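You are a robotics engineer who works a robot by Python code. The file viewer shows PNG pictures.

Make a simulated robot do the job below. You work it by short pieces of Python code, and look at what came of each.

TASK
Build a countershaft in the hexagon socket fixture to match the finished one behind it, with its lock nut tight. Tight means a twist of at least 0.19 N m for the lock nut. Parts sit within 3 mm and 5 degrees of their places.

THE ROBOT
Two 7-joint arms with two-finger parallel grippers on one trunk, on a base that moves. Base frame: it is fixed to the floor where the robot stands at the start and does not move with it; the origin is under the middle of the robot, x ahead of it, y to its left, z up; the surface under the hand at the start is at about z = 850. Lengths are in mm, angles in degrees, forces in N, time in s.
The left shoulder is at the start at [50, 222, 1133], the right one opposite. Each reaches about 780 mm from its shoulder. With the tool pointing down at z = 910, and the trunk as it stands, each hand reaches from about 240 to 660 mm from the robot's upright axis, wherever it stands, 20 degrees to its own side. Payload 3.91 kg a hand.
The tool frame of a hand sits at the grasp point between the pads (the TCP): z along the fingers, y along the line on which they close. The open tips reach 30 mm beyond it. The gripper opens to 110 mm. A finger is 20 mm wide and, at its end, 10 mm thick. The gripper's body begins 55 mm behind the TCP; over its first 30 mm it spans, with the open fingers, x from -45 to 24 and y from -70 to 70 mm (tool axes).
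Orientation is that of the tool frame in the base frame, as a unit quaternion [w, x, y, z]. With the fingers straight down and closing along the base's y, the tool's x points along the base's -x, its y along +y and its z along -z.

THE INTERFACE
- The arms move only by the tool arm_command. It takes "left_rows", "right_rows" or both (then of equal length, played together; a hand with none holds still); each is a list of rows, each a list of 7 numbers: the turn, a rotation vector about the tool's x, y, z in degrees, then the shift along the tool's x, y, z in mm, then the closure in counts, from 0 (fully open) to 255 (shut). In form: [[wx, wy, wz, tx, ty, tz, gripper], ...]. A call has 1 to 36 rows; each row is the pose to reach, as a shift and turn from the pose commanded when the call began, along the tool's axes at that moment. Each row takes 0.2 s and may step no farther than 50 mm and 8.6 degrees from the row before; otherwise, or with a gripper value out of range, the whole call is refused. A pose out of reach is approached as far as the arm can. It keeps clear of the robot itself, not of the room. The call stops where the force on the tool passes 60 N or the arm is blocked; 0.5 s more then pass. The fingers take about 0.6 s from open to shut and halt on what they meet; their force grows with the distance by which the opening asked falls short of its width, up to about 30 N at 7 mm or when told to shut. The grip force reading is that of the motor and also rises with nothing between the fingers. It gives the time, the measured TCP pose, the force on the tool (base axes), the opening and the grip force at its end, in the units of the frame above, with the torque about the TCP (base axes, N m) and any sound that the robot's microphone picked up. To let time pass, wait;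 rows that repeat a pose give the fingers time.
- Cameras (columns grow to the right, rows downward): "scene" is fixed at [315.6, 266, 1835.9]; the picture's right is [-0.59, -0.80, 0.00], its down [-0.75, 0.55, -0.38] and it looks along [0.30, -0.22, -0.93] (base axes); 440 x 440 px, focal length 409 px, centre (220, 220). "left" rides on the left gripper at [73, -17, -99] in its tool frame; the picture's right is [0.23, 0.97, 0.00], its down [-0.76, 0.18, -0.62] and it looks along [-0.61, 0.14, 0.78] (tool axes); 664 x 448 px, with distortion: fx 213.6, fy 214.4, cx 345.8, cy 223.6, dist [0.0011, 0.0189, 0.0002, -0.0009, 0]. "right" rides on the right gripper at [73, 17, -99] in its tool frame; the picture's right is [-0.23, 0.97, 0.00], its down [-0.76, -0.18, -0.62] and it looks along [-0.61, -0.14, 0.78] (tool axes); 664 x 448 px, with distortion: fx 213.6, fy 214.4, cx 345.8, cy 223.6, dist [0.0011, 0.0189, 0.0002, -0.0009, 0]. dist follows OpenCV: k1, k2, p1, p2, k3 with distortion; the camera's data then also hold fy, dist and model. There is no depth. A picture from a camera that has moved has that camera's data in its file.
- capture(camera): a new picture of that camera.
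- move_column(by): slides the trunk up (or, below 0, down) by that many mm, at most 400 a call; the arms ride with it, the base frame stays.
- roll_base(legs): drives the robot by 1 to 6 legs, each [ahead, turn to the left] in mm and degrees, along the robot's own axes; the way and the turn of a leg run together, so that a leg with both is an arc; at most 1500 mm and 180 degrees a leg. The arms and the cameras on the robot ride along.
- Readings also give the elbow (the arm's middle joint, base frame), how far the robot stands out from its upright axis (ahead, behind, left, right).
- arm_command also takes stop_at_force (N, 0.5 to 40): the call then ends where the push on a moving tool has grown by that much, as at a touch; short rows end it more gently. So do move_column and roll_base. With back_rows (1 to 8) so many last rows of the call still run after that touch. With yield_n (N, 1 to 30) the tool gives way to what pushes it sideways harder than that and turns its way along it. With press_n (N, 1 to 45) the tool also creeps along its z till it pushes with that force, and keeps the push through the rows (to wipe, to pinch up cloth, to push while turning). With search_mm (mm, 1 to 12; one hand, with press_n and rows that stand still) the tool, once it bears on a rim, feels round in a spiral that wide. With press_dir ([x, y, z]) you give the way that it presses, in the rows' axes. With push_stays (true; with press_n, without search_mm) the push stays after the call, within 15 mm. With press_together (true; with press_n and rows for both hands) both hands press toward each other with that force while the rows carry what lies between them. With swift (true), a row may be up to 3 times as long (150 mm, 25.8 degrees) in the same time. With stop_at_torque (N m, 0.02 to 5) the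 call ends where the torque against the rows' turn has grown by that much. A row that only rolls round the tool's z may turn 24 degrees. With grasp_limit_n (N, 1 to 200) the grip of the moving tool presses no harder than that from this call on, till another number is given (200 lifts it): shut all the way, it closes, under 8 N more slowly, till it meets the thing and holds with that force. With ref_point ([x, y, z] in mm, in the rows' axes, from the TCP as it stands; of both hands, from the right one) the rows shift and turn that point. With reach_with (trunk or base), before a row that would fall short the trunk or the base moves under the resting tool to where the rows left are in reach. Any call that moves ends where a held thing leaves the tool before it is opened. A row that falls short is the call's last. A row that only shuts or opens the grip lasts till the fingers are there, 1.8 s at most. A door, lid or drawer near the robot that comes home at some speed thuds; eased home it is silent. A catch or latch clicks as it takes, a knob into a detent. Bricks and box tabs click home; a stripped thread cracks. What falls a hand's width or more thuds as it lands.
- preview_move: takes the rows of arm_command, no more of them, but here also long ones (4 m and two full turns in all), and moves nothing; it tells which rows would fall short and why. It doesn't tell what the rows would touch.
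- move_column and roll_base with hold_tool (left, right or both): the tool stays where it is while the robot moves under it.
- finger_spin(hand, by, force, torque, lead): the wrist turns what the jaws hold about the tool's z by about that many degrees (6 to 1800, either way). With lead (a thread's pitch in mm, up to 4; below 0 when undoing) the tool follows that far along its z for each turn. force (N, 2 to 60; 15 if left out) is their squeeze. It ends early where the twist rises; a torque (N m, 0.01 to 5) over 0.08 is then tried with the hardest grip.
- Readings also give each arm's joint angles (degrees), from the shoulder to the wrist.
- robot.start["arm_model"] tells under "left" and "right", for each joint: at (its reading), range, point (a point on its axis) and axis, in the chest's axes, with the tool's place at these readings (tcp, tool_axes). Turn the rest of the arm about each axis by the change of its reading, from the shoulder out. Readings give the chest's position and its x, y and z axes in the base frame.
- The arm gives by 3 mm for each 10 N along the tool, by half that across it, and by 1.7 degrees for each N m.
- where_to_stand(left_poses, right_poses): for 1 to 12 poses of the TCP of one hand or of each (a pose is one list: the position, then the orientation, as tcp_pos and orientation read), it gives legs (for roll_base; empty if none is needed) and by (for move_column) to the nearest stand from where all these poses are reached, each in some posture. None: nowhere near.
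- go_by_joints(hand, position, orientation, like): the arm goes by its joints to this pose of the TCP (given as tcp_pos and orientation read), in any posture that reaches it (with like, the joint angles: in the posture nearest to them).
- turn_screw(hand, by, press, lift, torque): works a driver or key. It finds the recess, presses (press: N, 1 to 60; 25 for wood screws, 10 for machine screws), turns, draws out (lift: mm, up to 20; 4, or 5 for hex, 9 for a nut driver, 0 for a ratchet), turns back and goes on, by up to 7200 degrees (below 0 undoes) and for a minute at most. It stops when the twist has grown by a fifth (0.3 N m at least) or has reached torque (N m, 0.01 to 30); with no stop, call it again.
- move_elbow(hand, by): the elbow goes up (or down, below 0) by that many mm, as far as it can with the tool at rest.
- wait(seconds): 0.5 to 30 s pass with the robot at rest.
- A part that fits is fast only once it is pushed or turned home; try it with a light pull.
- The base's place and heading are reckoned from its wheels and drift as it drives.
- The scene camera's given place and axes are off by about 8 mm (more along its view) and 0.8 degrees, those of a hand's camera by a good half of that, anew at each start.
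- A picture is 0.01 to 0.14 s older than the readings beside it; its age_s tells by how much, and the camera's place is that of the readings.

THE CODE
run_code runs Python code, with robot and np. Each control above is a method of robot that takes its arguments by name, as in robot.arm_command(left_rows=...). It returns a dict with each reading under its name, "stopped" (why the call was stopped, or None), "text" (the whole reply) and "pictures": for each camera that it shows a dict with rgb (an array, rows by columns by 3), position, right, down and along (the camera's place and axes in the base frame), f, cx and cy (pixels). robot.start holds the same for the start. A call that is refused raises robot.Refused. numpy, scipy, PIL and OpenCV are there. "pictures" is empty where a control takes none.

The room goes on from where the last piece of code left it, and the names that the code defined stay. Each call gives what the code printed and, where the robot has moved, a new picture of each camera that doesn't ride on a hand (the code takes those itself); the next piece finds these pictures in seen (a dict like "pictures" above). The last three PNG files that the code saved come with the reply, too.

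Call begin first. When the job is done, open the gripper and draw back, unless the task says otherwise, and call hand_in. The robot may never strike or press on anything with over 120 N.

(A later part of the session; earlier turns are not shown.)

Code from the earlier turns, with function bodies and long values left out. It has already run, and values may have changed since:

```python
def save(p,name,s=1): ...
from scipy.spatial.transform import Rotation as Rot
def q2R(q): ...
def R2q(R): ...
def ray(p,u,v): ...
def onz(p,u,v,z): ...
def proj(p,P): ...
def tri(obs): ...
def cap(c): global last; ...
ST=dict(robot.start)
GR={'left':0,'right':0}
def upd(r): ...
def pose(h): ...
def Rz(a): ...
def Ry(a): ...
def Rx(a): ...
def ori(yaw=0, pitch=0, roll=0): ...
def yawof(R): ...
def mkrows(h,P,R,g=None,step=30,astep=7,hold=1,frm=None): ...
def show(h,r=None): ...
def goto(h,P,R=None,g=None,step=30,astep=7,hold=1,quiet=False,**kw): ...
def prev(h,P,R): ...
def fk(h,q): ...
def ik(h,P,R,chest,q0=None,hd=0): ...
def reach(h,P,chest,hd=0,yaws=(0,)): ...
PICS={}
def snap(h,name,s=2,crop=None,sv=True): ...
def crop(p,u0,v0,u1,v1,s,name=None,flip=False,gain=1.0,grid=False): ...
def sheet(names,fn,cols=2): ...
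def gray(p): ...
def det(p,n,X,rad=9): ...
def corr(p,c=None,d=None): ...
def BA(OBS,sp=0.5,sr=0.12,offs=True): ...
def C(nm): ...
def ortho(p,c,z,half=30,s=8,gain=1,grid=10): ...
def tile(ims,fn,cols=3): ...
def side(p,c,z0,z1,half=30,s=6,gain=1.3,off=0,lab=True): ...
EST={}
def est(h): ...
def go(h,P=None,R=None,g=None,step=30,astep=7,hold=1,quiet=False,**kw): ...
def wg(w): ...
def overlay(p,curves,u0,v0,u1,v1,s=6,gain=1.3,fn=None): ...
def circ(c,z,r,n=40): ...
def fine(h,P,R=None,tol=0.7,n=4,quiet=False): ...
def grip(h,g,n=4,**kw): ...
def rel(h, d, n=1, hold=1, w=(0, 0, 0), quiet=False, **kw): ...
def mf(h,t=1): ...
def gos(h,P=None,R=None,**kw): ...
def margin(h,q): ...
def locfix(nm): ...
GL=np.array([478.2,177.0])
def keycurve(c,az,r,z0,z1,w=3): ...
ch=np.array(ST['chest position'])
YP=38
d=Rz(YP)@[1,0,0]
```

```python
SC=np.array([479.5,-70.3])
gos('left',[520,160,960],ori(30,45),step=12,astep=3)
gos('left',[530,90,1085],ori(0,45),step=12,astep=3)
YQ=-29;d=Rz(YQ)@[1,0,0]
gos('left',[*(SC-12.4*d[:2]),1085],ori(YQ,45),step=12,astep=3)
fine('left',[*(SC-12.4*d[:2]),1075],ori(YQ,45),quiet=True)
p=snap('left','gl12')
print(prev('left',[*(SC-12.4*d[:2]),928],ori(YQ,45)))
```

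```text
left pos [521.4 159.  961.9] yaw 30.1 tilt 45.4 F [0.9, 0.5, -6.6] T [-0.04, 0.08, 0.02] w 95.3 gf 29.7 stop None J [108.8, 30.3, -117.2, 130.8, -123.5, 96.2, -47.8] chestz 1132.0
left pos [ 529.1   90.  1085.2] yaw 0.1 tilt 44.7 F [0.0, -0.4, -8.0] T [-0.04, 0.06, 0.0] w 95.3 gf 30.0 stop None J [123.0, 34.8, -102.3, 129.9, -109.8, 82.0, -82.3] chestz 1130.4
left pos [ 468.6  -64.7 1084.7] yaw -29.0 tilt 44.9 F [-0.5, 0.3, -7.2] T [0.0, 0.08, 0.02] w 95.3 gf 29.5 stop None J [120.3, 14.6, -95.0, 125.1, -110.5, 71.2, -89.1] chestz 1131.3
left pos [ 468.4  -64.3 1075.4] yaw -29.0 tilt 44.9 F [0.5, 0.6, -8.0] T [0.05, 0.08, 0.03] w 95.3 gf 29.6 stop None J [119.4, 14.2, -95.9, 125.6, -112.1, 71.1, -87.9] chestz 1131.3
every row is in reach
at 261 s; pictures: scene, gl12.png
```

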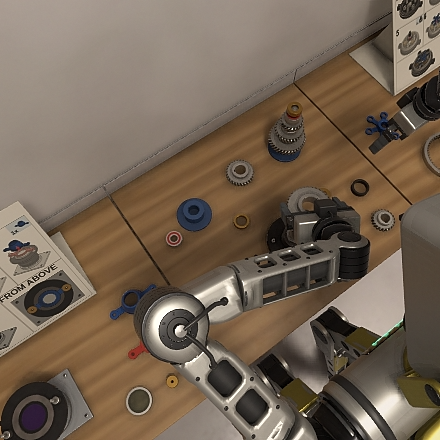

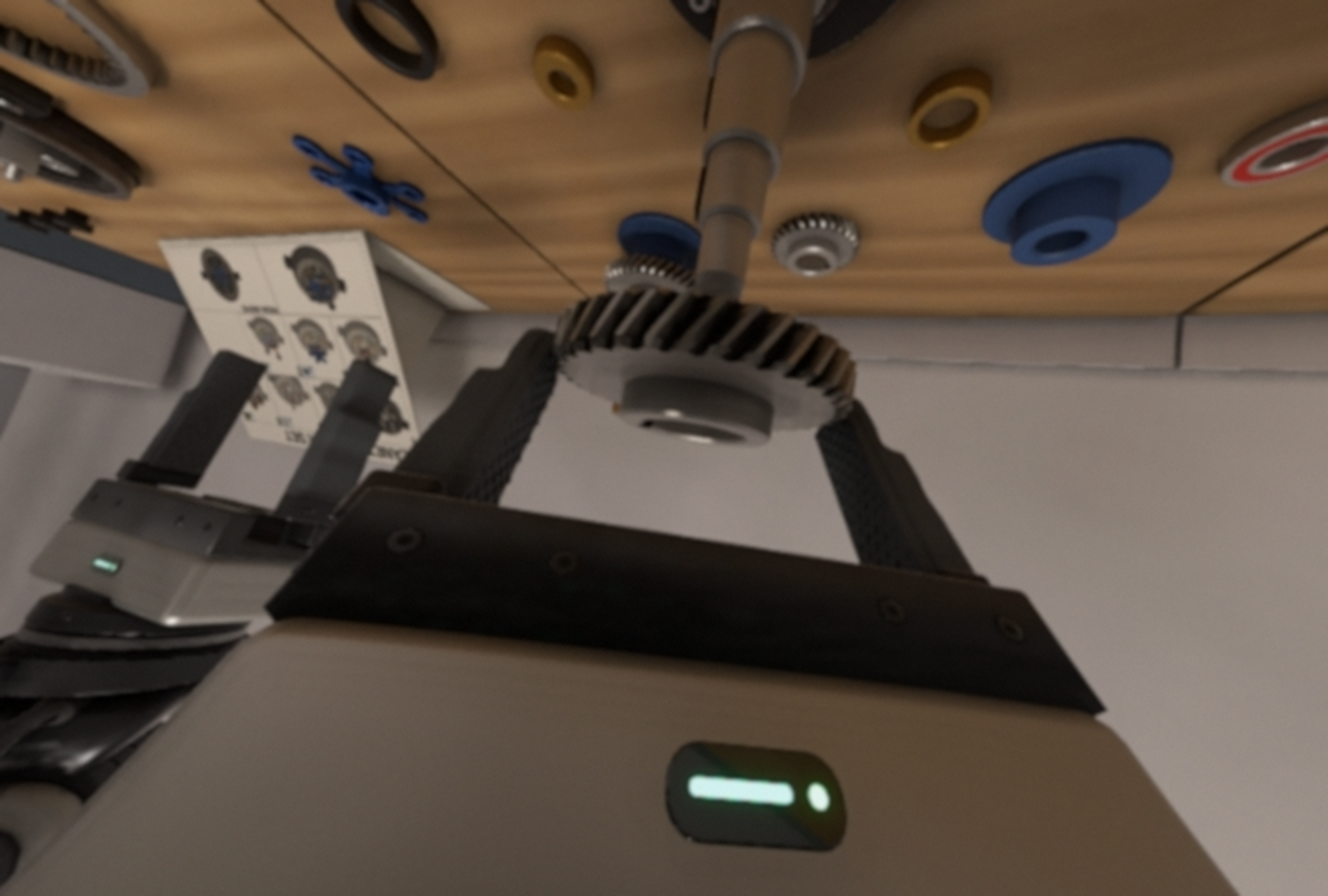

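```python
T0=SC-12.4*d[:2]
gos('left',[*T0,1030],ori(YQ,45),step=5,stop_at_force=4)
fine('left',[*T0,1028],ori(YQ,45),quiet=True)
p=snap('left','gl13',sv=False)
def gearview(n,fn=None):
    q=C(n);t=q['tcp'];gc=t[:2]+12.4*d[:2];zb=t[2]-30.4
    return overlay(q,[circ(gc,zb+26,24),circ(gc,zb+26,17),circ(SC,1030,8,16),circ(SC,976,14,20),circ(SC,939,17,20),circ(SC,901,22,20)],260,60,440,260,5,1.7,fn)
gearview('gl13','o.png')
gos('left',[*T0,1012],ori(YQ,45),step=4,stop_at_force=4)
p=snap('left','gl14',sv=False);gearview('gl14','o2.png');
```

```text
left pos [ 469.6  -64.8 1029.7] yaw -29.0 tilt 45.4 F [0.2, -0.3, -7.3] T [0.04, 0.1, -0.01] w 95.3 gf 30.2 stop None J [114.6, 12.0, -101.6, 127.5, -121.9, 71.0, -82.2] chestz 1131.3
left pos [ 469.4  -64.2 1028. ] yaw -28.9 tilt 45.0 F [-0.5, -0.4, -6.6] T [0.06, 0.07, 0.01] w 95.3 gf 29.8 stop None J [114.2, 12.4, -101.7, 127.8, -122.3, 70.8, -81.8] chestz 1131.3
left pos [ 467.9  -64.7 1008.7] yaw -28.9 tilt 45.0 F [0.1, -0.4, -7.3] T [0.04, 0.09, 0.01] w 95.3 gf 29.9 stop None J [112.3, 11.2, -103.8, 128.0, -125.4, 71.1, -80.2] chestz 1131.3
at 268 s; pictures: scene, o.png, o2.png
```

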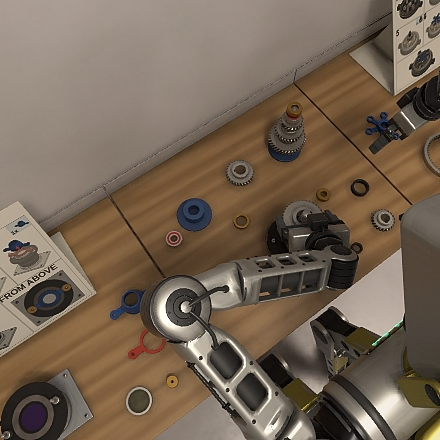

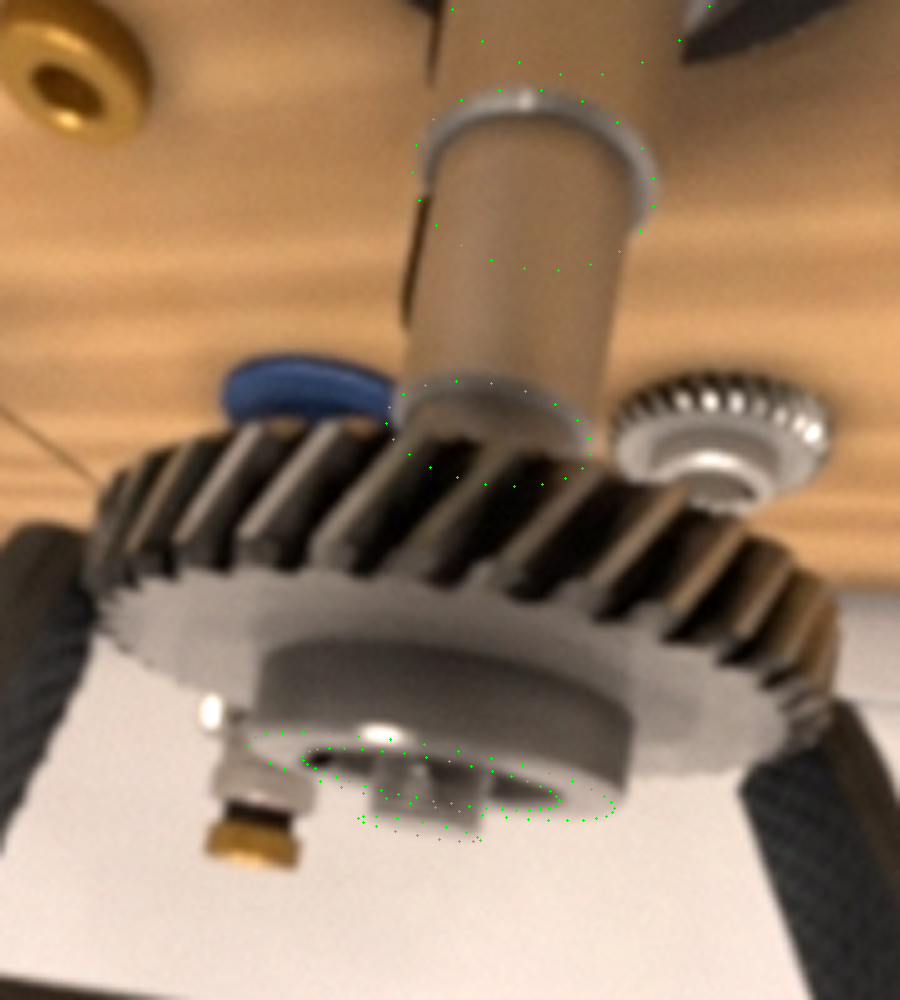

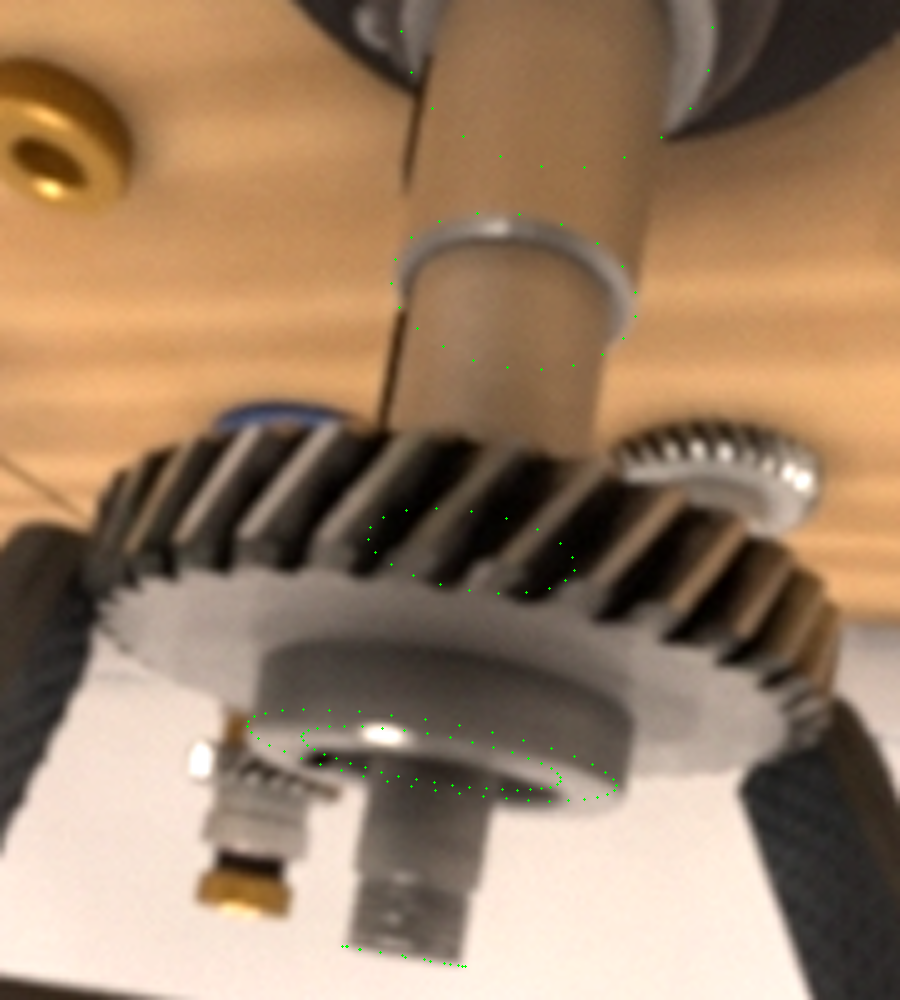

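```python
for n,p in PICS.items():
    m=p['R'].T@(p['position']-p['tcp'])
    print(n,m,p['R'].T@p['along'],end=' | ')
print()
for i in range(3):
    r=upd(robot.wait(seconds=0.5));print(pose('left')[0],ST['left_joint angles'],ST['chest position'],cap('left')['position'],fk('left',ST['left_joint angles'])[0]+ST['chest position'])
```

```text
r1 [ 72.67  17.79 -99.33] [-0.61 -0.14  0.78] | r2 [ 72.99  16.35 -99.15] [-0.61 -0.14  0.78] | r3 [ 74.64  16.21 -97.63] [-0.61 -0.14  0.78] | r4 [ 71.46  15.41 -98.59] [-0.61 -0.14  0.78] | r5 [ 73.87  15.45 -99.08] [-0.61 -0.14  0.78] | r6 [  73.76   17.85 -100.28] [-0.61 -0.14  0.78] | rc0 [ 73.09  15.46 -98.85] [-0.61 -0.14  0.78] | rc1 [ 75.67  15.66 -98.42] [-0.61 -0.14  0.78] | rc2 [ 72.92  16.04 -99.04] [-0.61 -0.14  0.78] | rc3 [ 72.58  14.11 -97.89] [-0.61 -0.14  0.78] | rc4 [ 72.04  16.31 -98.22] [-0.61 -0.14  0.78] | rc5 [  73.54   17.78 -100.28] [-0.61 -0.14  0.78] | rc6 [ 72.48  17.7  -99.  ] [-0.61 -0.14  0.78] | rc7 [ 73.9   17.76 -98.45] [-0.61 -0.14  0.78] | rc8 [ 73.33  17.69 -99.05] [-0.61 -0.14  0.78] | rc9 [ 73.59  17.62 -99.7 ] [-0.6  -0.14  0.78] | lc0 [ 74.14 -17.95 -96.3 ] [-0.61  0.14  0.78] | lc1 [  74.9  -18.  -100.3] [-0.61  0.14  0.78] | lc2 [ 73.93 -15.95 -99.  ] [-0.61  0.14  0.78] | lc3 [ 72.74 -17.65 -99.29] [-0.61  0.14  0.78] | lc4 [  74.69  -16.86 -100.03] [-0.61  0.14  0.78] | lc5 [ 74.68 -17.5  -99.5 ] [-0.61  0.14  0.78] | lc6 [  72.93  -17.3  -100.38] [-0.61  0.14  0.78] | lc7 [ 72.69 -16.9  -99.44] [-0.61  0.14  0.78] | lc8 [ 72.37 -16.2  -99.74] [-0.61  0.14  0.78] | lc9 [ 74.3  -16.99 -98.53] [-0.61  0.14  0.78] | lc10 [ 73.03 -17.54 -99.89] [-0.61  0.14  0.78] | l1 [ 71.5  -15.88 -98.93] [-0.61  0.14  0.78] | l2 [ 73.93 -18.7  -98.67] [-0.61  0.14  0.78] | l3 [ 74.11 -17.18 -99.48] [-0.61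  0.14  0.78] | l4 [ 72.64 -16.03 -99.41] [-0.61  0.14  0.78] | l5 [ 72.33 -16.11 -98.81] [-0.61  0.14  0.78] | l6 [ 74.15 -17.29 -99.64] [-0.61  0.14  0.78] | l7 [  71.74  -15.78 -100.33] [-0.61  0.14  0.78] | l8 [ 73.05 -17.03 -98.81] [-0.61  0.14  0.78] | l9 [ 73.88 -17.4  -99.52] [-0.61  0.14  0.78] | r7 [ 73.75  15.86 -99.05] [-0.61 -0.14  0.78] | r8 [  73.81   16.5  -100.5 ] [-0.61 -0.14  0.78] | h0 [ 73.1   15.88 -99.89] [-0.61 -0.14  0.78] | h-30 [ 73.1   15.88 -99.89] [-0.61 -0.14  0.78] | h30 [ 73.02  15.88 -99.95] [-0.61 -0.14  0.78] | h90 [ 73.1   15.67 -99.93] [-0.61 -0.14  0.78] | h150 [ 73.02  15.67 -99.99] [-0.61 -0.14  0.78] | h180 [ 73.1   15.67 -99.93] [-0.61 -0.14  0.78] | l10 [ 72.98 -15.93 -98.37] [-0.61  0.14  0.78] | l11 [ 73.49 -18.03 -99.67] [-0.61  0.14  0.78] | l12 [ 72.37 -16.75 -96.5 ] [-0.61  0.14  0.78] | l13 [ 73.72 -16.88 -99.  ] [-0.61  0.14  0.78] | l14 [ 72.2  -18.36 -99.19] [-0.61  0.14  0.78] | gl1 [ 72.8  -16.3  -99.61] [-0.61  0.14  0.78] | gl2 [ 73.9  -18.88 -98.6 ] [-0.61  0.14  0.78] | gl3 [ 73.6  -17.66 -98.19] [-0.61  0.14  0.78] | gl4 [  73.08  -17.16 -101.4 ] [-0.61  0.14  0.78] | gl5 [ 73.57 -16.71 -98.9 ] [-0.61  0.14  0.78] | gl6 [ 71.63 -16.68 -99.83] [-0.61  0.14  0.78] | gl7 [ 73.78 -16.89 -99.39] [-0.61  0.14  0.78] | gl8 [ 72.35 -16.23 -99.93] [-0.61  0.14  0.78] | gl9 [ 73.05 -16.62 -99.17] [-0.61  0.14  0.78] | gl10 [ 73.15 -16.91 -99.21] [-0.61  0.14  0.78] | gl11 [  71.92  -17.32 -100.8 ] [-0.61  0.14  0.78] | gl12 [ 71.36 -16.74 -98.72] [-0.61  0.14  0.78] | gl13 [ 74.06 -16.35 -98.11] [-0.61  0.14  0.78] | gl14 [ 71.51 -16.07 -99.51] [-0.61  0.14  0.78] | 
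[ 467.9  -64.7 1009.1] [112.4, 11.2, -103.7, 128.0, -125.4, 71.2, -80.2] [108.8, 0.1, 1131.3] [ 354.4  -20.2 1028.7] [ 468.93  -62.77 1009.75]
[ 467.9  -64.7 1009. ] [112.4, 11.2, -103.7, 128.0, -125.4, 71.2, -80.2] [108.8, 0.1, 1131.3] [ 354.4  -20.2 1028.7] [ 468.93  -62.77 1009.75]
[ 467.9  -64.7 1009. ] [112.4, 11.2, -103.7, 128.0, -125.4, 71.2, -80.2] [108.8, 0.1, 1131.3] [ 354.4  -20.2 1028.7] [ 468.93  -62.77 1009.75]
at 269 s; pictures: scene
```

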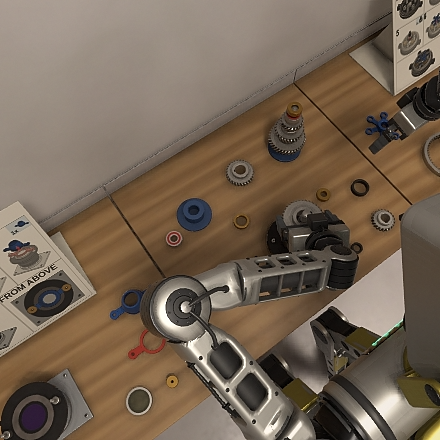

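```python
MNT={}
for h in('left','right'):
    ps=[p for p in PICS.values() if p['hand']==h]
    m=np.mean([p['R'].T@(p['position']-p['tcp']) for p in ps],0)
    A=np.mean([p['R'].T@np.array([p['right'],p['down'],p['along']]).T for p in ps],0);U,_,Vt=np.linalg.svd(A);MNT[h]=(m,U@Vt);print(h,m)
def campose(p):
    m,A=MNT[p['hand']];B=np.array([p['right'],p['down'],p['along']]).T;U,_,Vt=np.linalg.svd(B);R=U@Vt@A.T
    return p['position']-R@m,R
for n in ['l7','l8','l9','l10','l11','l12','l13','l14','gl1','gl2','gl3','gl4','gl5','gl6','gl7','gl8','gl9','gl10','gl11','gl12','gl13','gl14']:
    p=PICS[n];f,Rf,_=fk('left',p['J']);f=f+p['chest'];pc,Rc=campose(p)
    print(n,'read-fk',p['tcp']-f,'cam-fk',pc-f,'rot',Rot.from_matrix(p['R']@Rf.T).as_rotvec(degrees=True),Rot.from_matrix(Rc@Rf.T).as_rotvec(degrees=True))
```

```text
left [ 73.13 -16.99 -99.23]
right [ 73.27  16.34 -99.25]
l7 read-fk [-0.46 -1.68  0.74] cam-fk [ 0.36 -0.36  1.65] rot [ 0.13 -0.11 -0.09] [ 0.07  0.01 -0.27]
l8 read-fk [ 0.13 -0.38  1.52] cam-fk [ 0.07 -0.39  1.  ] rot [ 0.11 -0.08 -0.  ] [ 0.11  0.01 -0.  ]
l9 read-fk [ 1.29 -0.53  0.45] cam-fk [ 0.67 -1.29  0.65] rot [-0.02  0.07 -0.12] [-0.06  0.12 -0.17]
l10 read-fk [-0.25 -1.3   1.76] cam-fk [-1.38 -1.05  0.99] rot [-0.02  0.08 -0.19] [ 0.06  0.02 -0.06]
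l11 read-fk [-0.32 -0.24  0.7 ] cam-fk [ 0.66 -0.63  1.12] rot [ 0.04  0.08 -0.2 ] [ 0.03  0.05 -0.11]
l12 read-fk [ 0.37 -0.98  1.51] cam-fk [-0.22 -0.04 -1.04] rot [-0.05  0.02 -0.22] [ 0.04  0.12 -0.11]
l13 read-fk [-0.67 -0.26  0.55] cam-fk [-0.7  -0.82  0.31] rot [-0.05  0.08 -0.09] [-0.05  0.09 -0.17]
l14 read-fk [-0.56 -0.38  0.86] cam-fk [1.02 0.59 0.82] rot [-0.01 -0.05 -0.03] [ 0.   -0.09 -0.13]
gl1 read-fk [-0.93 -1.56  0.08] cam-fk [-0.28 -1.17  0.46] rot [-0.08 -0.05 -0.12] [-0.06 -0.06 -0.15]
gl2 read-fk [ 2.23 -0.85  0.98] cam-fk [ 0.42 -2.17  0.27] rot [-0.05 -0.07 -0.15] [-0.16  0.04 -0.1 ]
gl3 read-fk [0.79 0.53 0.57] cam-fk [ 1.3 -0.3 -0.5] rot [ 0.04  0.06 -0.09] [ 0.   -0.01 -0.16]
gl4 read-fk [-0.4  -0.02 -1.58] cam-fk [-0.2  -0.17  0.52] rot [ 0.05  0.02 -0.17] [-0.01  0.02 -0.19]
gl5 read-fk [ 0.58 -0.99  0.54] cam-fk [ 0.32 -0.49  0.2 ] rot [-0.1  -0.06 -0.1 ] [-0.05 -0.07 -0.12]
gl6 read-fk [ 0.28 -1.92  0.16] cam-fk [ 0.64 -1.25  1.81] rot [ 0.05 -0.02 -0.2 ] [ 0.02 -0.14 -0.15]
gl7 read-fk [ 0.56 -1.67  1.1 ] cam-fk [ 0.06 -1.97  0.66] rot [ 0.09 -0.02 -0.13] [ 0.04 -0.02 -0.14]
gl8 read-fk [ 1.14 -1.45 -0.04] cam-fk [ 0.83 -0.9   1.09] rot [ 0.06  0.01 -0.05] [ 0.06 -0.04 -0.12]
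gl9 read-fk [ 0.9  -1.25  1.14] cam-fk [ 0.87 -1.    1.17] rot [-0.05 -0.04 -0.01] [-0.05 -0.05 -0.09]
gl10 read-fk [ 0.8  -1.05  1.04] cam-fk [ 0.64 -0.87  1.07] rot [-0.08 -0.03 -0.08] [-0.04 -0.02 -0.01]
gl11 read-fk [-0.2  -1.01 -0.99] cam-fk [-0.3  -1.28  1.11] rot [-0.09  0.08 -0.22] [-0.03  0.06 -0.15]
gl12 read-fk [-1.11 -1.14  1.23] cam-fk [ 0.45 -1.63  2.05] rot [ 0.02 -0.05 -0.1 ] [ 0.05 -0.02 -0.06]
gl13 read-fk [-0.41 -2.24  2.16] cam-fk [ 0.   -1.81  0.75] rot [ 0.02  0.02 -0.23] [ 0.    0.01 -0.25]
gl14 read-fk [-1.03 -1.93 -0.75] cam-fk [ 0.27 -1.48  0.43] rot [-0.    0.06 -0.1 ] [ 0.01  0.13 -0.05]
at 269 s; pictures: none, as the robot has not moved
```

```python
FKO={}
for h in('left','right'):
    ps=[p for p in PICS.values() if p['hand']==h]
    chs=np.array([p['chest'] for p in ps]);print(h,'chest',chs.mean(0),chs.std(0))
    e=np.array([(p['tcp']+campose(p)[0])/2-fk(h,p['J'])[0]-p['chest'] for p in ps]);print(e.mean(0),e.std(0))
    e2=e+np.c_[chs[:,:2]-[108.2,-0.4],np.zeros(len(ps))];print(e2.mean(0),e2.std(0))
    FKO[h]=e2.mean(0)
def fuse(p):
    h=p['hand'];pc,Rc=campose(p);f=fk(h,p['J'])[0]+[108.2,-0.4,p['chest'][2]]+FKO[h]
    P=(p['tcp']+pc+f)/3;R=Rot.from_matrix([p['R'],Rc]).mean().as_matrix()
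    return P,R
def fused(p):
    q=dict(p);P,R=fuse(p);m,A=MNT[p['hand']];q['tcp'],q['R']=P,R;q['position']=P+R@m
    B=R@A;q['right'],q['down'],q['along']=B.T;return q
def C(nm): return corr(fused(PICS[nm]))
def best(h):
    p=snap(h,'_tmp',sv=False);del PICS['_tmp'];P,R=fuse(p);EST[h]=(P,R);return P,R
def fine(h,P,R=None,tol=0.55,n=3,ztol=1.0):
    P=np.array(P,float)
    for i in range(n+1):
        pm,Rm=best(h)
        if R is None:R=Rm
        e=P-pm;ea=Rot.from_matrix(Rm.T@R).as_rotvec(degrees=True)
        if i==n or(np.linalg.norm(e[:2])<tol and abs(e[2])<ztol and np.linalg.norm(ea)<0.4): break
        k=0.9 if i==0 else 0.6
        upd(robot.arm_command(**{h+'_rows':[[*map(float,ea*k),*map(float,Rm.T@e*k),GR[h]]]*2}))
    print(h,'fine',pm,'err',e,'yaw %.2f'%yawof(Rm),'rot err',ea,'F',ST.get(h+'_mean force',ST[h+'_contact_force']))
fine('left',[*T0,1010],ori(YQ,45))
gos('left',[*T0,975],ori(YQ,45),step=4,stop_at_force=4)
fine('left',[*T0,974],ori(YQ,45))
p=snap('left','gl15',sv=False);gearview('gl15','o2.png');
```

```text
left chest [ 108.13   -0.63 1134.9 ] [0.48 0.57 2.84]
[ 0.17 -0.86  0.53] [0.6  0.72 0.74]
[ 0.09 -1.09  0.53] [0.61 0.44 0.74]
right chest [ 108.11   -0.71 1133.95] [0.77 0.52 1.67]
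[ 0.07 -1.2   0.07] [0.74 0.84 0.51]
[-0.02 -1.51  0.07] [0.56 0.51 0.51]
left fine [ 468.44  -64.52 1009.81] err [0.21 0.24 0.19] yaw -28.92 rot err [ 0.19 -0.02 -0.08] F [0.12, 0.08, -7.26]
left pos [468.1 -63.3 975.7] yaw -29.5 tilt 45.4 F [0.1, 0.9, -6.4] T [0.03, 0.06, 0.02] w 95.3 gf 29.9 stop None J [107.9, 10.0, -108.4, 128.2, -133.3, 71.0, -76.8] chestz 1131.3
left fine [468.41 -64.03 974.31] err [ 0.24 -0.26 -0.31] yaw -28.88 rot err [ 0.04 -0.07  0.13] F [-0.13, -0.03, -7.23]
at 276 s; pictures: scene, o2.png
```

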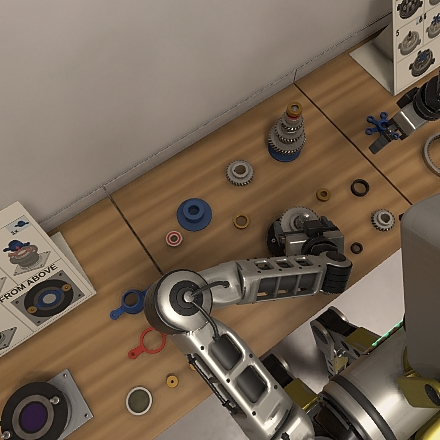

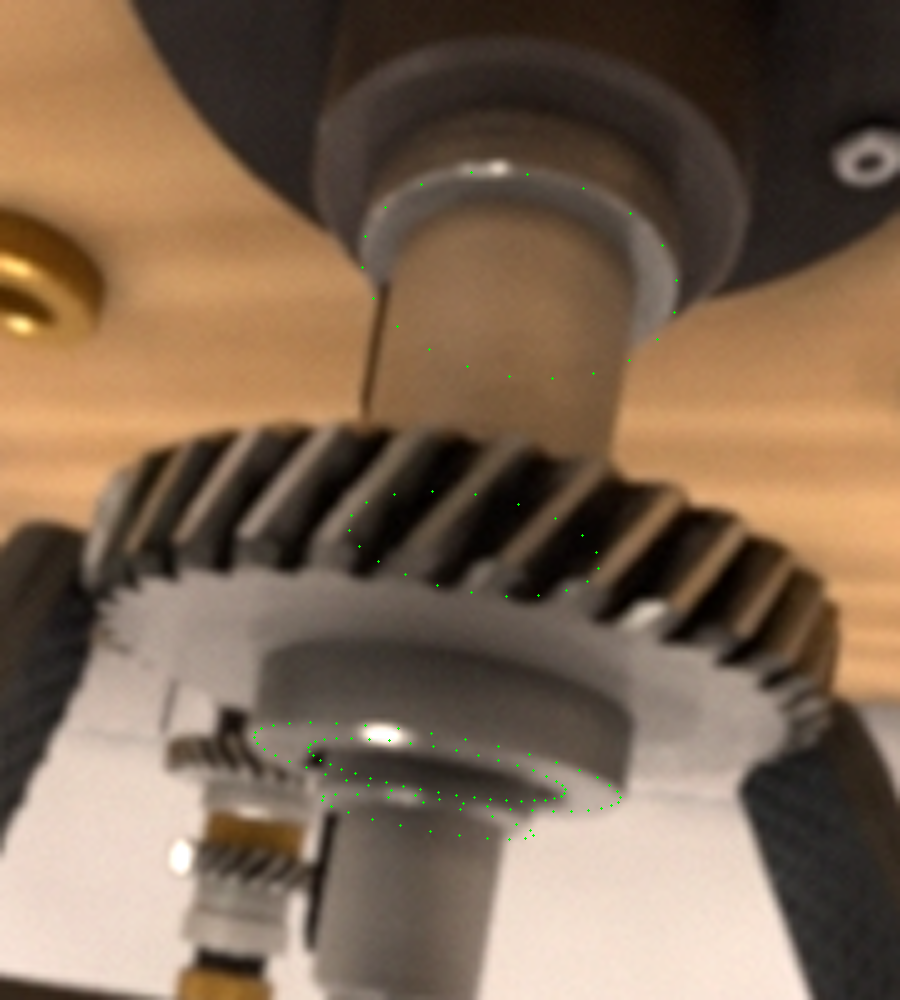

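```python
r=rel('left',[0,0,-18],18,stop_at_force=5);mf('left');print(best('left')[0])
```

```text
left pos [468.5 -63.4 958.2] yaw -28.8 tilt 44.9 F [-0.7, 0.4, -6.0] T [0.03, 0.13, 0.01] w 95.3 gf 29.6 stop None J [105.5, 8.9, -110.5, 127.3, -136.2, 71.2, -75.3] chestz 1131.3
  meanF [-1.89, 0.44, -6.92] T [0.07, 0.14, -0.02] [468.5 -63.4 958.2]
[468.51 -63.78 957.25]
at 282 s; pictures: scene
```

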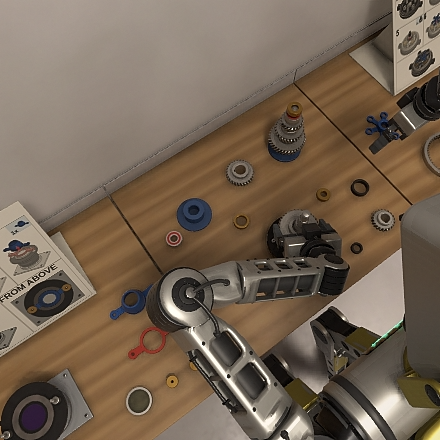

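```python
r=rel('left',[-0.4,0.1,-16],16,stop_at_force=6);mf('left');print(best('left')[0])
```

```text
left pos [468.4 -64.2 942.1] yaw -28.9 tilt 44.9 F [1.0, -1.6, -7.5] T [0.0, 0.04, 0.0] w 95.3 gf 30.2 stop None J [103.5, 8.3, -112.5, 126.9, -139.5, 71.4, -73.9] chestz 1131.3
  meanF [0.76, -1.7, -6.5] T [0.02, 0.09, -0.02] [468.4 -64.2 942.1]
[468.7  -63.72 941.29]
at 287 s; pictures: scene
```

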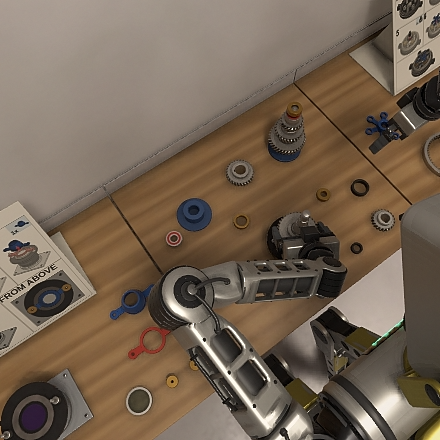

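```python
r=rel('left',[0,-0.3,-16],16,stop_at_force=12);mf('left');print(best('left')[0])
p=snap('left','gl16',sv=False);crop(p,240,100,460,270,5,'o.png',flip=True,gain=1.7);
```

```text
left pos [468.1 -64.9 930.8] yaw -29.2 tilt 45.4 F [0.4, -1.8, -5.3] T [-0.03, 0.02, 0.02] w 95.3 gf 30.1 stop stopped in row 16 (left hand): the force on the tool changed by as much as was asked; the commanded pose now lies on the row's line, as far along as the tool got J [101.9, 7.7, -114.0, 126.6, -142.3, 71.8, -72.8] chestz 1131.2
  >> stopped in row 16 (left hand): the force on the tool changed by as much as was asked; the commanded pose now lies on the row's line, as far along as the tool got
  meanF [1.56, -1.59, -4.48] T [-0.07, 0.0, -0.04] [468.3 -64.9 930.9]
[468.2  -64.38 930.15]
at 293 s; pictures: scene, o.png
```

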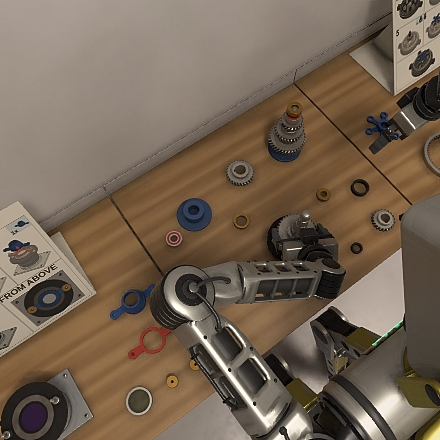

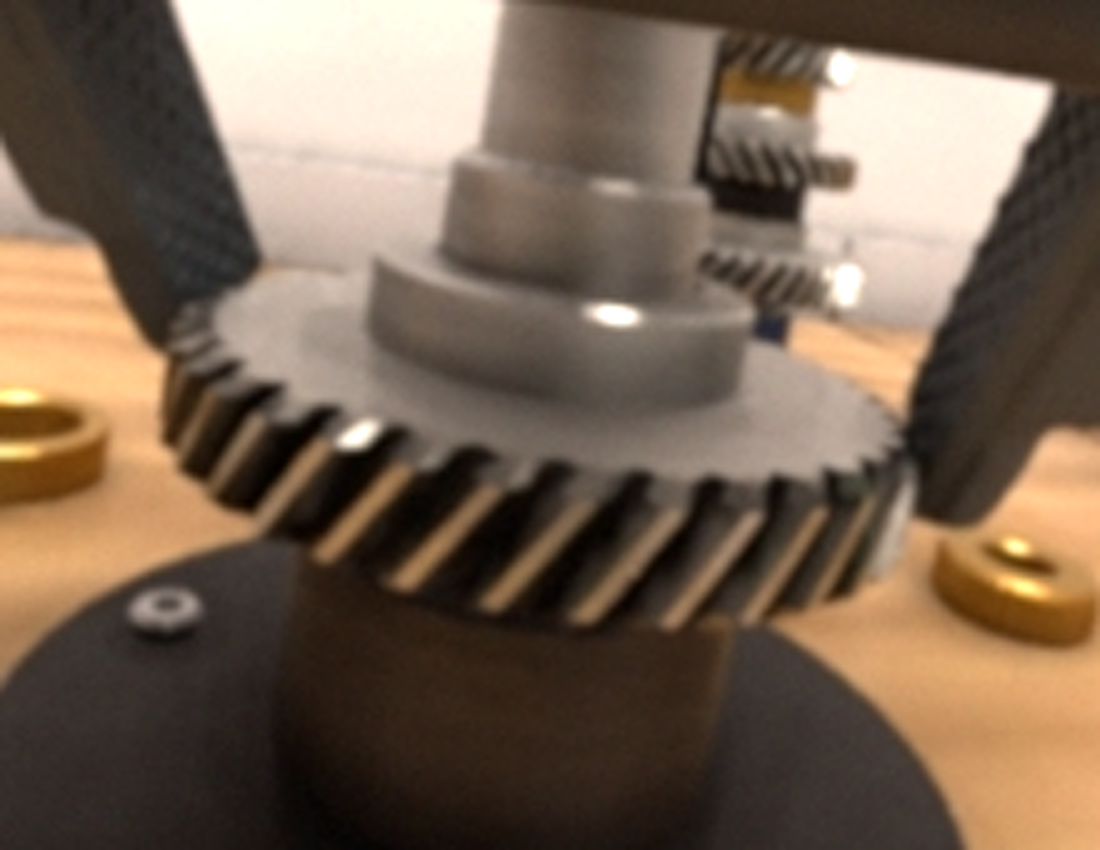

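```python
grip('left',wg(102),2);grip('left',0,2)
rel('left',[*(-60*d[:2]),12],6,stop_at_force=6)
p=snap('left','gl17',sv=False)
im1=side(C('gl17'),SC,870,990,55,5,1.6)
tile([im1],'o.png',1)
rel('left',[*(-10*d[:2]),60],4)
gos('left',[480,120,1080],ori(-10,20))
gos('left',[480,230,1100],ori(0,5))
```

```text
left pos [468.3 -64.8 931. ] yaw -29.2 tilt 44.9 F [-0.6, -0.7, -1.1] T [0.04, -0.01, 0.0] w 102.1 gf 0.2 stop None J [102.0, 7.7, -113.8, 126.3, -141.4, 71.3, -73.4] chestz 1131.3
left pos [468.3 -64.9 931. ] yaw -29.2 tilt 44.9 F [-0.9, 0.1, 0.4] T [0.0, -0.01, 0.01] w 110.1 gf 0.0 stop None J [102.0, 7.7, -113.8, 126.3, -141.4, 71.3, -73.4] chestz 1131.3
left pos [414.4 -36.9 942.1] yaw -29.2 tilt 44.9 F [0.0, -0.7, 0.0] T [0.06, 0.02, 0.01] w 110.1 gf 0.2 stop None J [103.1, 8.4, -112.5, 138.7, -141.6, 80.5, -66.6] chestz 1131.3
left pos [ 405.5  -31.3 1001.9] yaw -29.2 tilt 44.8 F [0.3, 0.6, -0.4] T [0.02, 0.01, -0.02] w 110.1 gf 0.1 stop None J [110.8, 11.9, -101.4, 142.2, -127.5, 81.4, -70.3] chestz 1131.3
left pos [ 480.   121.4 1080.5] yaw -9.9 tilt 20.1 F [-0.4, -0.8, -0.2] T [0.01, 0.02, -0.04] w 110.1 gf 0.0 stop None J [119.9, 44.4, -93.7, 126.3, -81.7, 85.2, -107.8] chestz 1132.4
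left pos [ 479.1  228.5 1099.6] yaw 0.1 tilt 5.1 F [0.4, -0.6, -0.2] T [0.01, 0.02, 0.03] w 110.1 gf 0.1 stop None J [121.0, 58.4, -94.6, 116.5, -69.7, 99.2, -120.5] chestz 1133.0
at 303 s; pictures: scene, o.png
```

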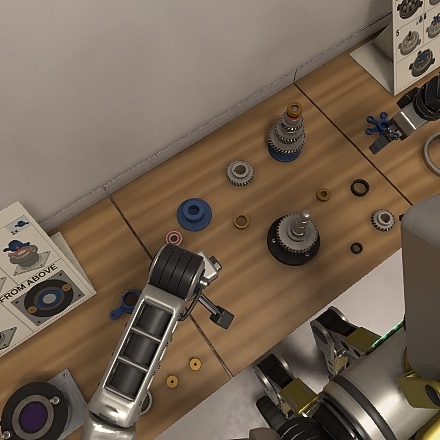

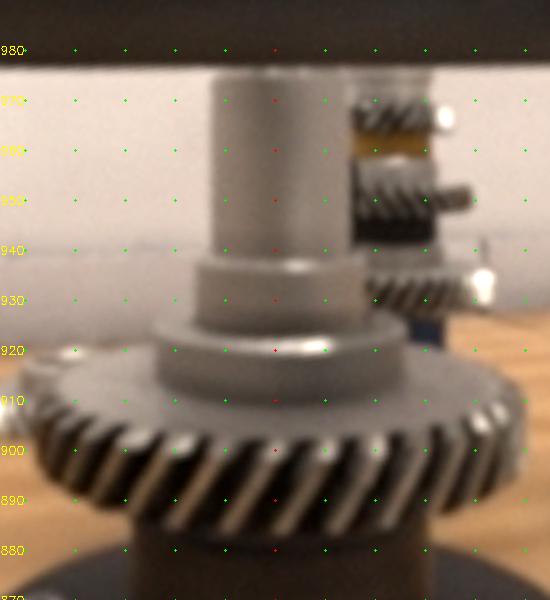

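```python
EST.clear()
BK=np.array([487.,-305.])
gos('right',[*BK,945],ori(15));snap('right','bk1',sv=False)
gos('right',[*BK,945],ori(-100));snap('right','bk2',sv=False)
tile([ortho(C(n),BK,z,30,7,1.8) for z in(864,) for n in ('bk1','bk2')],'o.png',2)
```

```text
right pos [ 488.3 -306.4  946.2] yaw 14.9 tilt 0.2 F [-0.2, -0.3, -0.3] T [0.02, -0.01, -0.03] w 109.7 gf 0.1 stop None J [87.9, 71.0, -86.9, 117.0, -90.3, 91.2, -149.0] chestz 1133.0
right pos [ 487.9 -304.5  944.7] yaw -100.0 tilt 0.4 F [-0.5, 0.7, -0.3] T [-0.01, 0.03, 0.0] w 109.7 gf 0.1 stop None J [84.2, 70.7, -84.4, 116.7, -91.3, 91.1, -34.2] chestz 1139.6
at 309 s; pictures: scene, o.png
```

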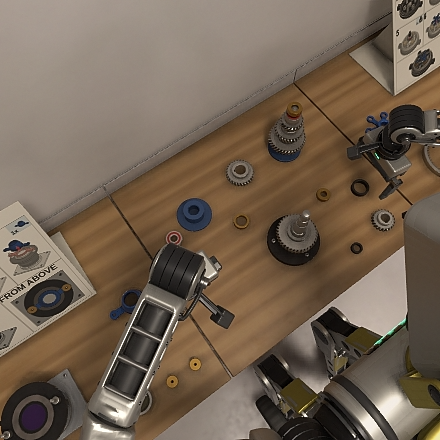

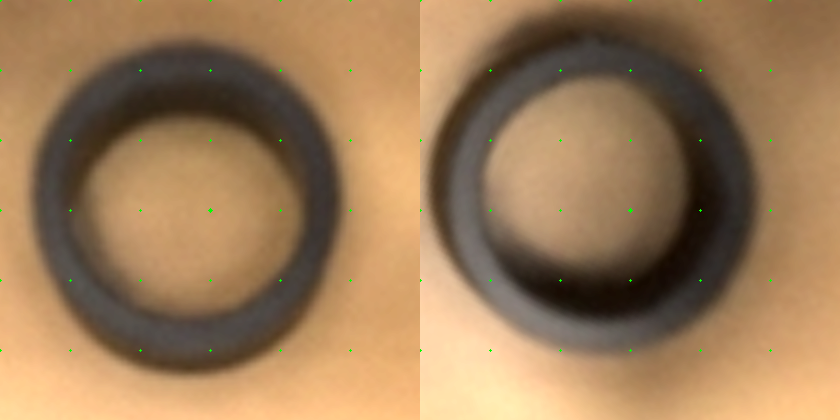

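```python
BK=np.array([489.,-301.4]);YP=28;d=Rz(YP)@[1,0,0]
ch=np.array([108.2,-.4,1135])
for yy in (-20,-10,0,10,20,40,60):
    dd=Rz(yy)@[1,0,0];q=[90,40,-90,130,-115,70,-100];s=''
    for z in (1075,1030,1000,957):
        q,e=ik('right',[*(SC-13*dd[:2]),z],ori(yy,45),ch,q);s+=f' {q.round()} {e:.0f}'
    print(yy,s)
gos('right',[*BK,980],ori(0,10))
gos('right',[*(BK-13*d[:2]),930],ori(YP,45),g=wg(70))
print(prev('right',[*(BK-13*d[:2]),878],ori(YP,45)))
```

```text
-20  [ 112.   18.  -90.  130. -104.  111.  -53.] 0 [ 107.   16.  -96.  132. -111.  110.  -49.] 0 [ 104.   15. -101.  132. -116.  108.  -46.] 0 [ 100.   13. -107.  132. -123.  107.  -43.] 0
-10  [ 110.   23.  -88.  135. -109.  107.  -62.] 0 [ 106.   21.  -95.  137. -117.  106.  -58.] 0 [ 102.   20. -100.  137. -122.  105.  -55.] 0 [  98.   19. -107.  137. -131.  103.  -52.] 0
0  [ 109.   28.  -86.  139. -112.  101.  -72.] 0 [ 104.   27.  -94.  141. -121.  100.  -68.] 0 [ 100.   27.  -99.  141. -128.   99.  -66.] 0 [  95.   25. -106.  141. -138.   98.  -63.] 0
10  [ 107.   35.  -85.  142. -114.   94.  -84.] 0 [ 168.   -6. -144.  142. -127.   26.  -32.] 8 [ 161.  -10. -145.  142. -137.   31.  -21.] 10 [ 146.   -7. -145.  142. -142.   47.  -21.] 6
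20  [ 168.   15. -142.  142. -110.   27.  -70.] 5 [ 161.    7. -145.  142. -131.   28.  -48.] 14 [ 152.    7. -145.  142. -140.   35.  -42.] 16 [ 138.    8. -145.  142. -149.   48.  -39.] 13
40  [ 101.   54.  -81.  142. -108.   67. -125.] 0 [ 151.   32. -145.  142. -130.   24.  -88.] 8 [ 143.   32. -145.  142. -143.   28.  -80.] 10 [ 127.   36. -141.  142. -153.   38.  -81.] 7
60  [  93.   59.  -75.  135.  -91.   58. -160.] 0 [  87.   61.  -79.  137. -100.   54. -159.] 0 [  83.   61.  -82.  138. -106.   51. -158.] 0 [  76.   61.  -86.  137. -116.   47. -158.] 0
right pos [ 489.8 -300.8  979.9] yaw -0.0 tilt 10.1 F [0.3, 0.6, 0.0] T [0.0, -0.03, 0.01] w 109.7 gf 0.1 stop None J [84.9, 74.8, -79.5, 124.3, -95.7, 88.8, -130.9] chestz 1144.1
right pos [ 477.7 -307.2  929.6] yaw 28.1 tilt 44.9 F [0.3, 0.3, -0.2] T [-0.01, 0.0, 0.0] w 70.2 gf 0.0 stop None J [69.0, 99.6, -90.6, 134.9, -116.4, 28.7, -161.7] chestz 1144.1
every row is in reach
at 315 s; pictures: scene
```

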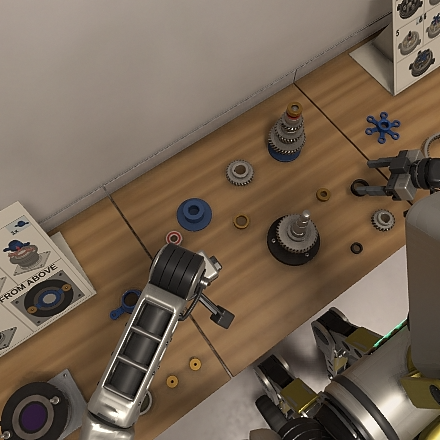

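```python
gos('right',[*(BK-13*d[:2]),905],ori(YP,45),step=10)
fine('right',[*(BK-13*d[:2]),903],ori(YP,45),tol=1)
snap('right','bk3',sv=False)
overlay(C('bk3'),[circ(BK,864,22),circ(BK,864,17.2)],230,40,470,260,4,1.5,'o.png')
r=rel('right',[0,0,-30],25,stop_at_force=3);print(best('right')[0])
snap('right','bk4');
```

```text
right pos [ 477.8 -307.1  903.5] yaw 27.9 tilt 44.8 F [0.5, -0.9, 0.5] T [0.0, -0.01, 0.02] w 70.2 gf 0.0 stop None J [66.9, 97.4, -94.3, 133.0, -125.0, 25.0, -156.1] chestz 1144.1
right fine [ 478.03 -308.    903.01] err [-0.51  0.5  -0.01] yaw 27.95 rot err [-0.08 -0.05  0.02] F [0.04, -0.3, 0.06]
right pos [ 476.6 -307.3  878.4] yaw 27.9 tilt 44.9 F [0.2, -0.1, 0.5] T [0.01, -0.01, 0.02] w 70.2 gf 0.0 stop stopped in row 25 (right hand): the force on the tool changed by as much as was asked; the commanded pose now lies on the row's line, as far along as the tool got J [65.0, 95.0, -97.7, 130.4, -134.2, 21.7, -149.6] chestz 1144.1
  >> stopped in row 25 (right hand): the force on the tool changed by as much as was asked; the commanded pose now lies on the row's line, as far along as the tool got
[ 477.27 -307.85  877.86]
at 324 s; pictures: scene, o.png, bk4.png
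```

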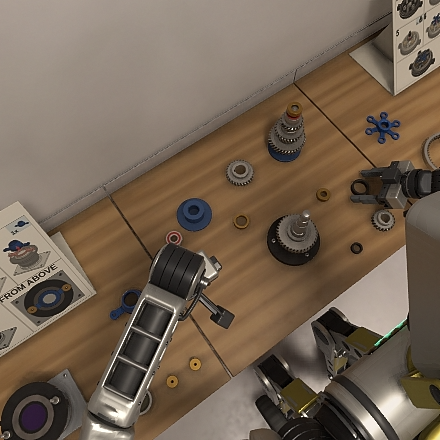

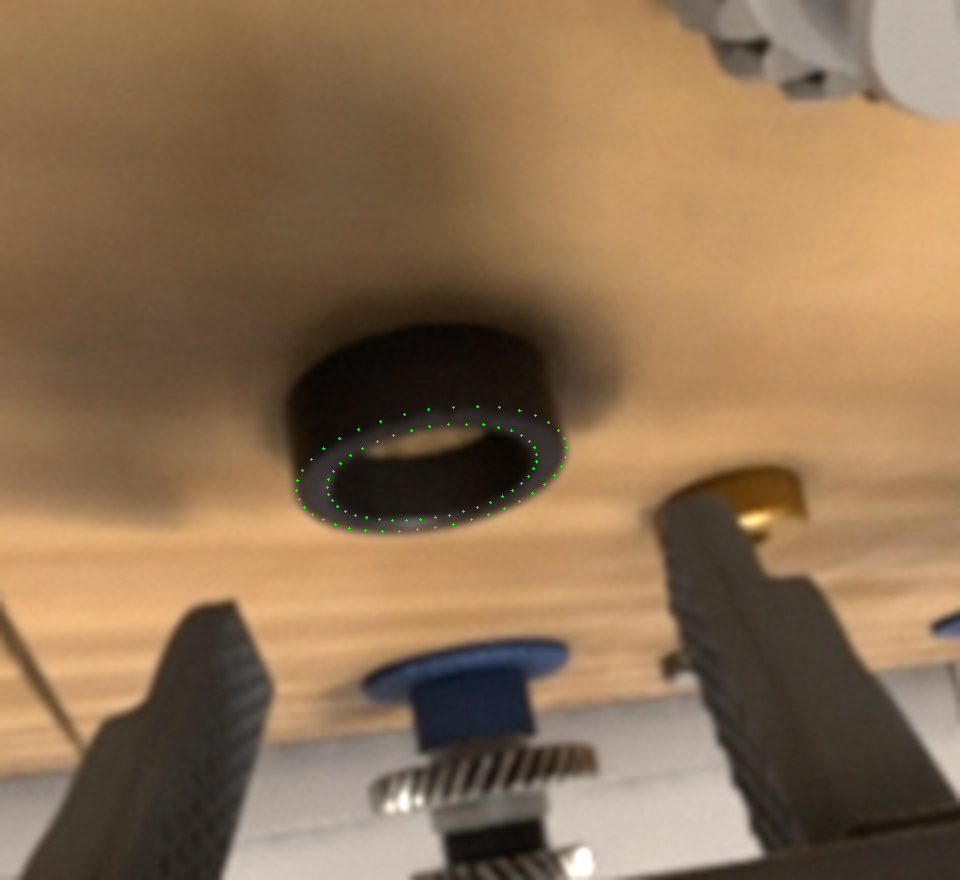

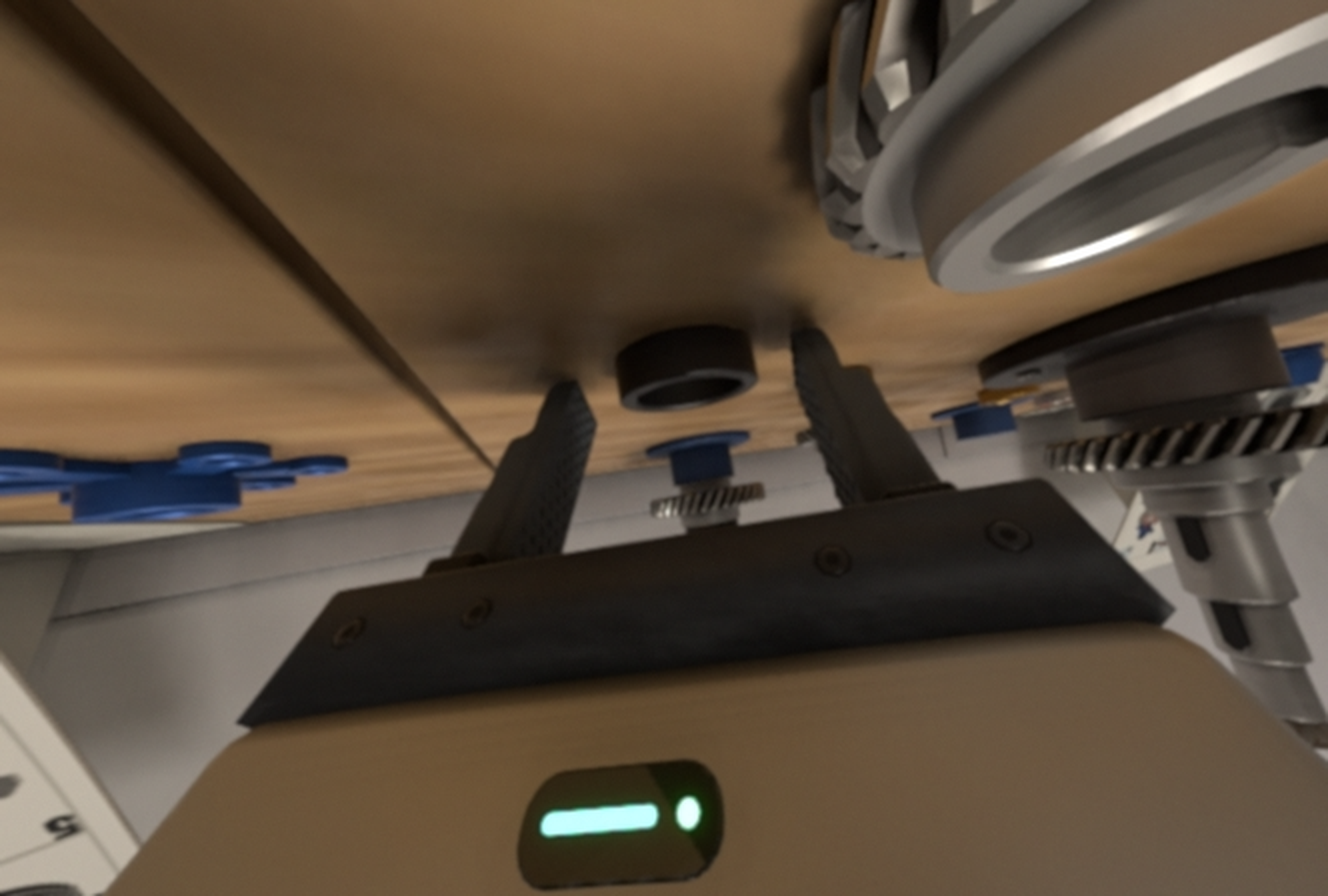

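```python
rel('right',[0.2,0.3,2.2],2)
grip('right',wg(50),2);grip('right',255,5)
P,R=best('right');BKo=np.dot(BK-P[:2],d[:2]);BKh=P[2]-850;print(P,BKo,BKh)
snap('right','bk5',sv=False)
rel('right',[0,0,30],5)
snap('right','bk6',sv=False)
tile([crop(PICS[n],260,130,440,240,4,gain=1.7,flip=True) for n in('bk5','bk6')],'o.png',1)
gos('right',[520,-280,990],ori(10,45),step=20,astep=5)
gos('right',[520,-190,1085],ori(-10,45),step=20,astep=5)
YQ=-10;d=Rz(YQ)@[1,0,0];SR=np.array([479.4,-71.3]);T0=SR-BKo*d[:2]
gos('right',[*T0,1080],ori(YQ,45),step=20)
fine('right',[*T0,1072],ori(YQ,45))
snap('right','bk7',sv=False)
def ringview(n,SCc,off,hb,H,ro,ri,fn,extra=()):
    q=C(n);t=q['tcp'];dd=Rz(yawof(q['R']))@[1,0,0];gc=t[:2]+off*dd[:2];zb=t[2]-hb
    return overlay(q,[circ(gc,zb+H,ro),circ(gc,zb+H,ri),circ(SCc,1030,8,16),circ(SCc,1000,11,16),circ(SCc,976,14,20),circ(SCc,939,17,20),*extra],260,40,440,260,5,1.7,fn)
ringview('bk7',SR,BKo,BKh,14,22,17.2,'o2.png');
```

```text
right pos [ 477.  -308.2  880.5] yaw 27.9 tilt 44.9 F [0.1, -0.3, 0.5] T [-0.01, 0.01, -0.01] w 70.2 gf 0.0 stop None J [65.1, 95.3, -97.3, 130.7, -133.3, 22.0, -150.3] chestz 1144.1
right pos [ 477.  -308.2  880.6] yaw 27.9 tilt 44.9 F [0.2, -0.3, 0.5] T [-0.01, 0.02, -0.03] w 50.1 gf 0.0 stop None J [65.1, 95.3, -97.3, 130.7, -133.2, 22.1, -150.3] chestz 1144.1
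right pos [ 477.  -308.3  880.6] yaw 28.1 tilt 44.8 F [0.9, -0.5, -0.6] T [-0.01, 0.02, -0.02] w 44.2 gf 29.3 stop None J [65.1, 95.3, -97.2, 130.7, -133.3, 22.1, -150.3] chestz 1144.1
[ 477.36 -308.33  880.78] 13.52912306136328 30.783804360831823
right pos [ 476.5 -309.2  911.4] yaw 28.1 tilt 44.8 F [0.4, 0.2, 0.0] T [-0.03, 0.0, -0.01] w 44.2 gf 29.5 stop None J [66.0, 98.1, -91.8, 133.3, -122.2, 25.8, -158.1] chestz 1144.1
right pos [ 520.7 -279.1  989.5] yaw 9.9 tilt 45.4 F [0.4, 0.0, -0.8] T [0.01, -0.04, -0.02] w 44.2 gf 30.0 stop None J [75.8, 86.0, -80.9, 138.8, -129.9, 56.3, -125.4] chestz 1144.1
right pos [ 519.9 -189.6 1083.1] yaw -10.2 tilt 44.9 F [0.0, -0.3, 0.3] T [-0.03, 0.01, 0.03] w 44.2 gf 29.7 stop None J [95.1, 52.4, -75.4, 137.6, -119.6, 102.1, -92.3] chestz 1141.0
right pos [ 463.4  -69.8 1080.8] yaw -10.1 tilt 44.8 F [0.1, 0.5, -0.3] T [0.03, 0.03, -0.03] w 44.2 gf 29.7 stop None J [117.8, 22.3, -93.0, 135.1, -104.7, 100.8, -60.1] chestz 1137.7
right fine [ 467.14  -68.63 1071.43] err [-1.06 -0.32  0.57] yaw -9.68 rot err [0.17 0.11 0.28] F [-0.2, 0.0, -0.65]
at 340 s; pictures: scene, o.png, o2.png
```

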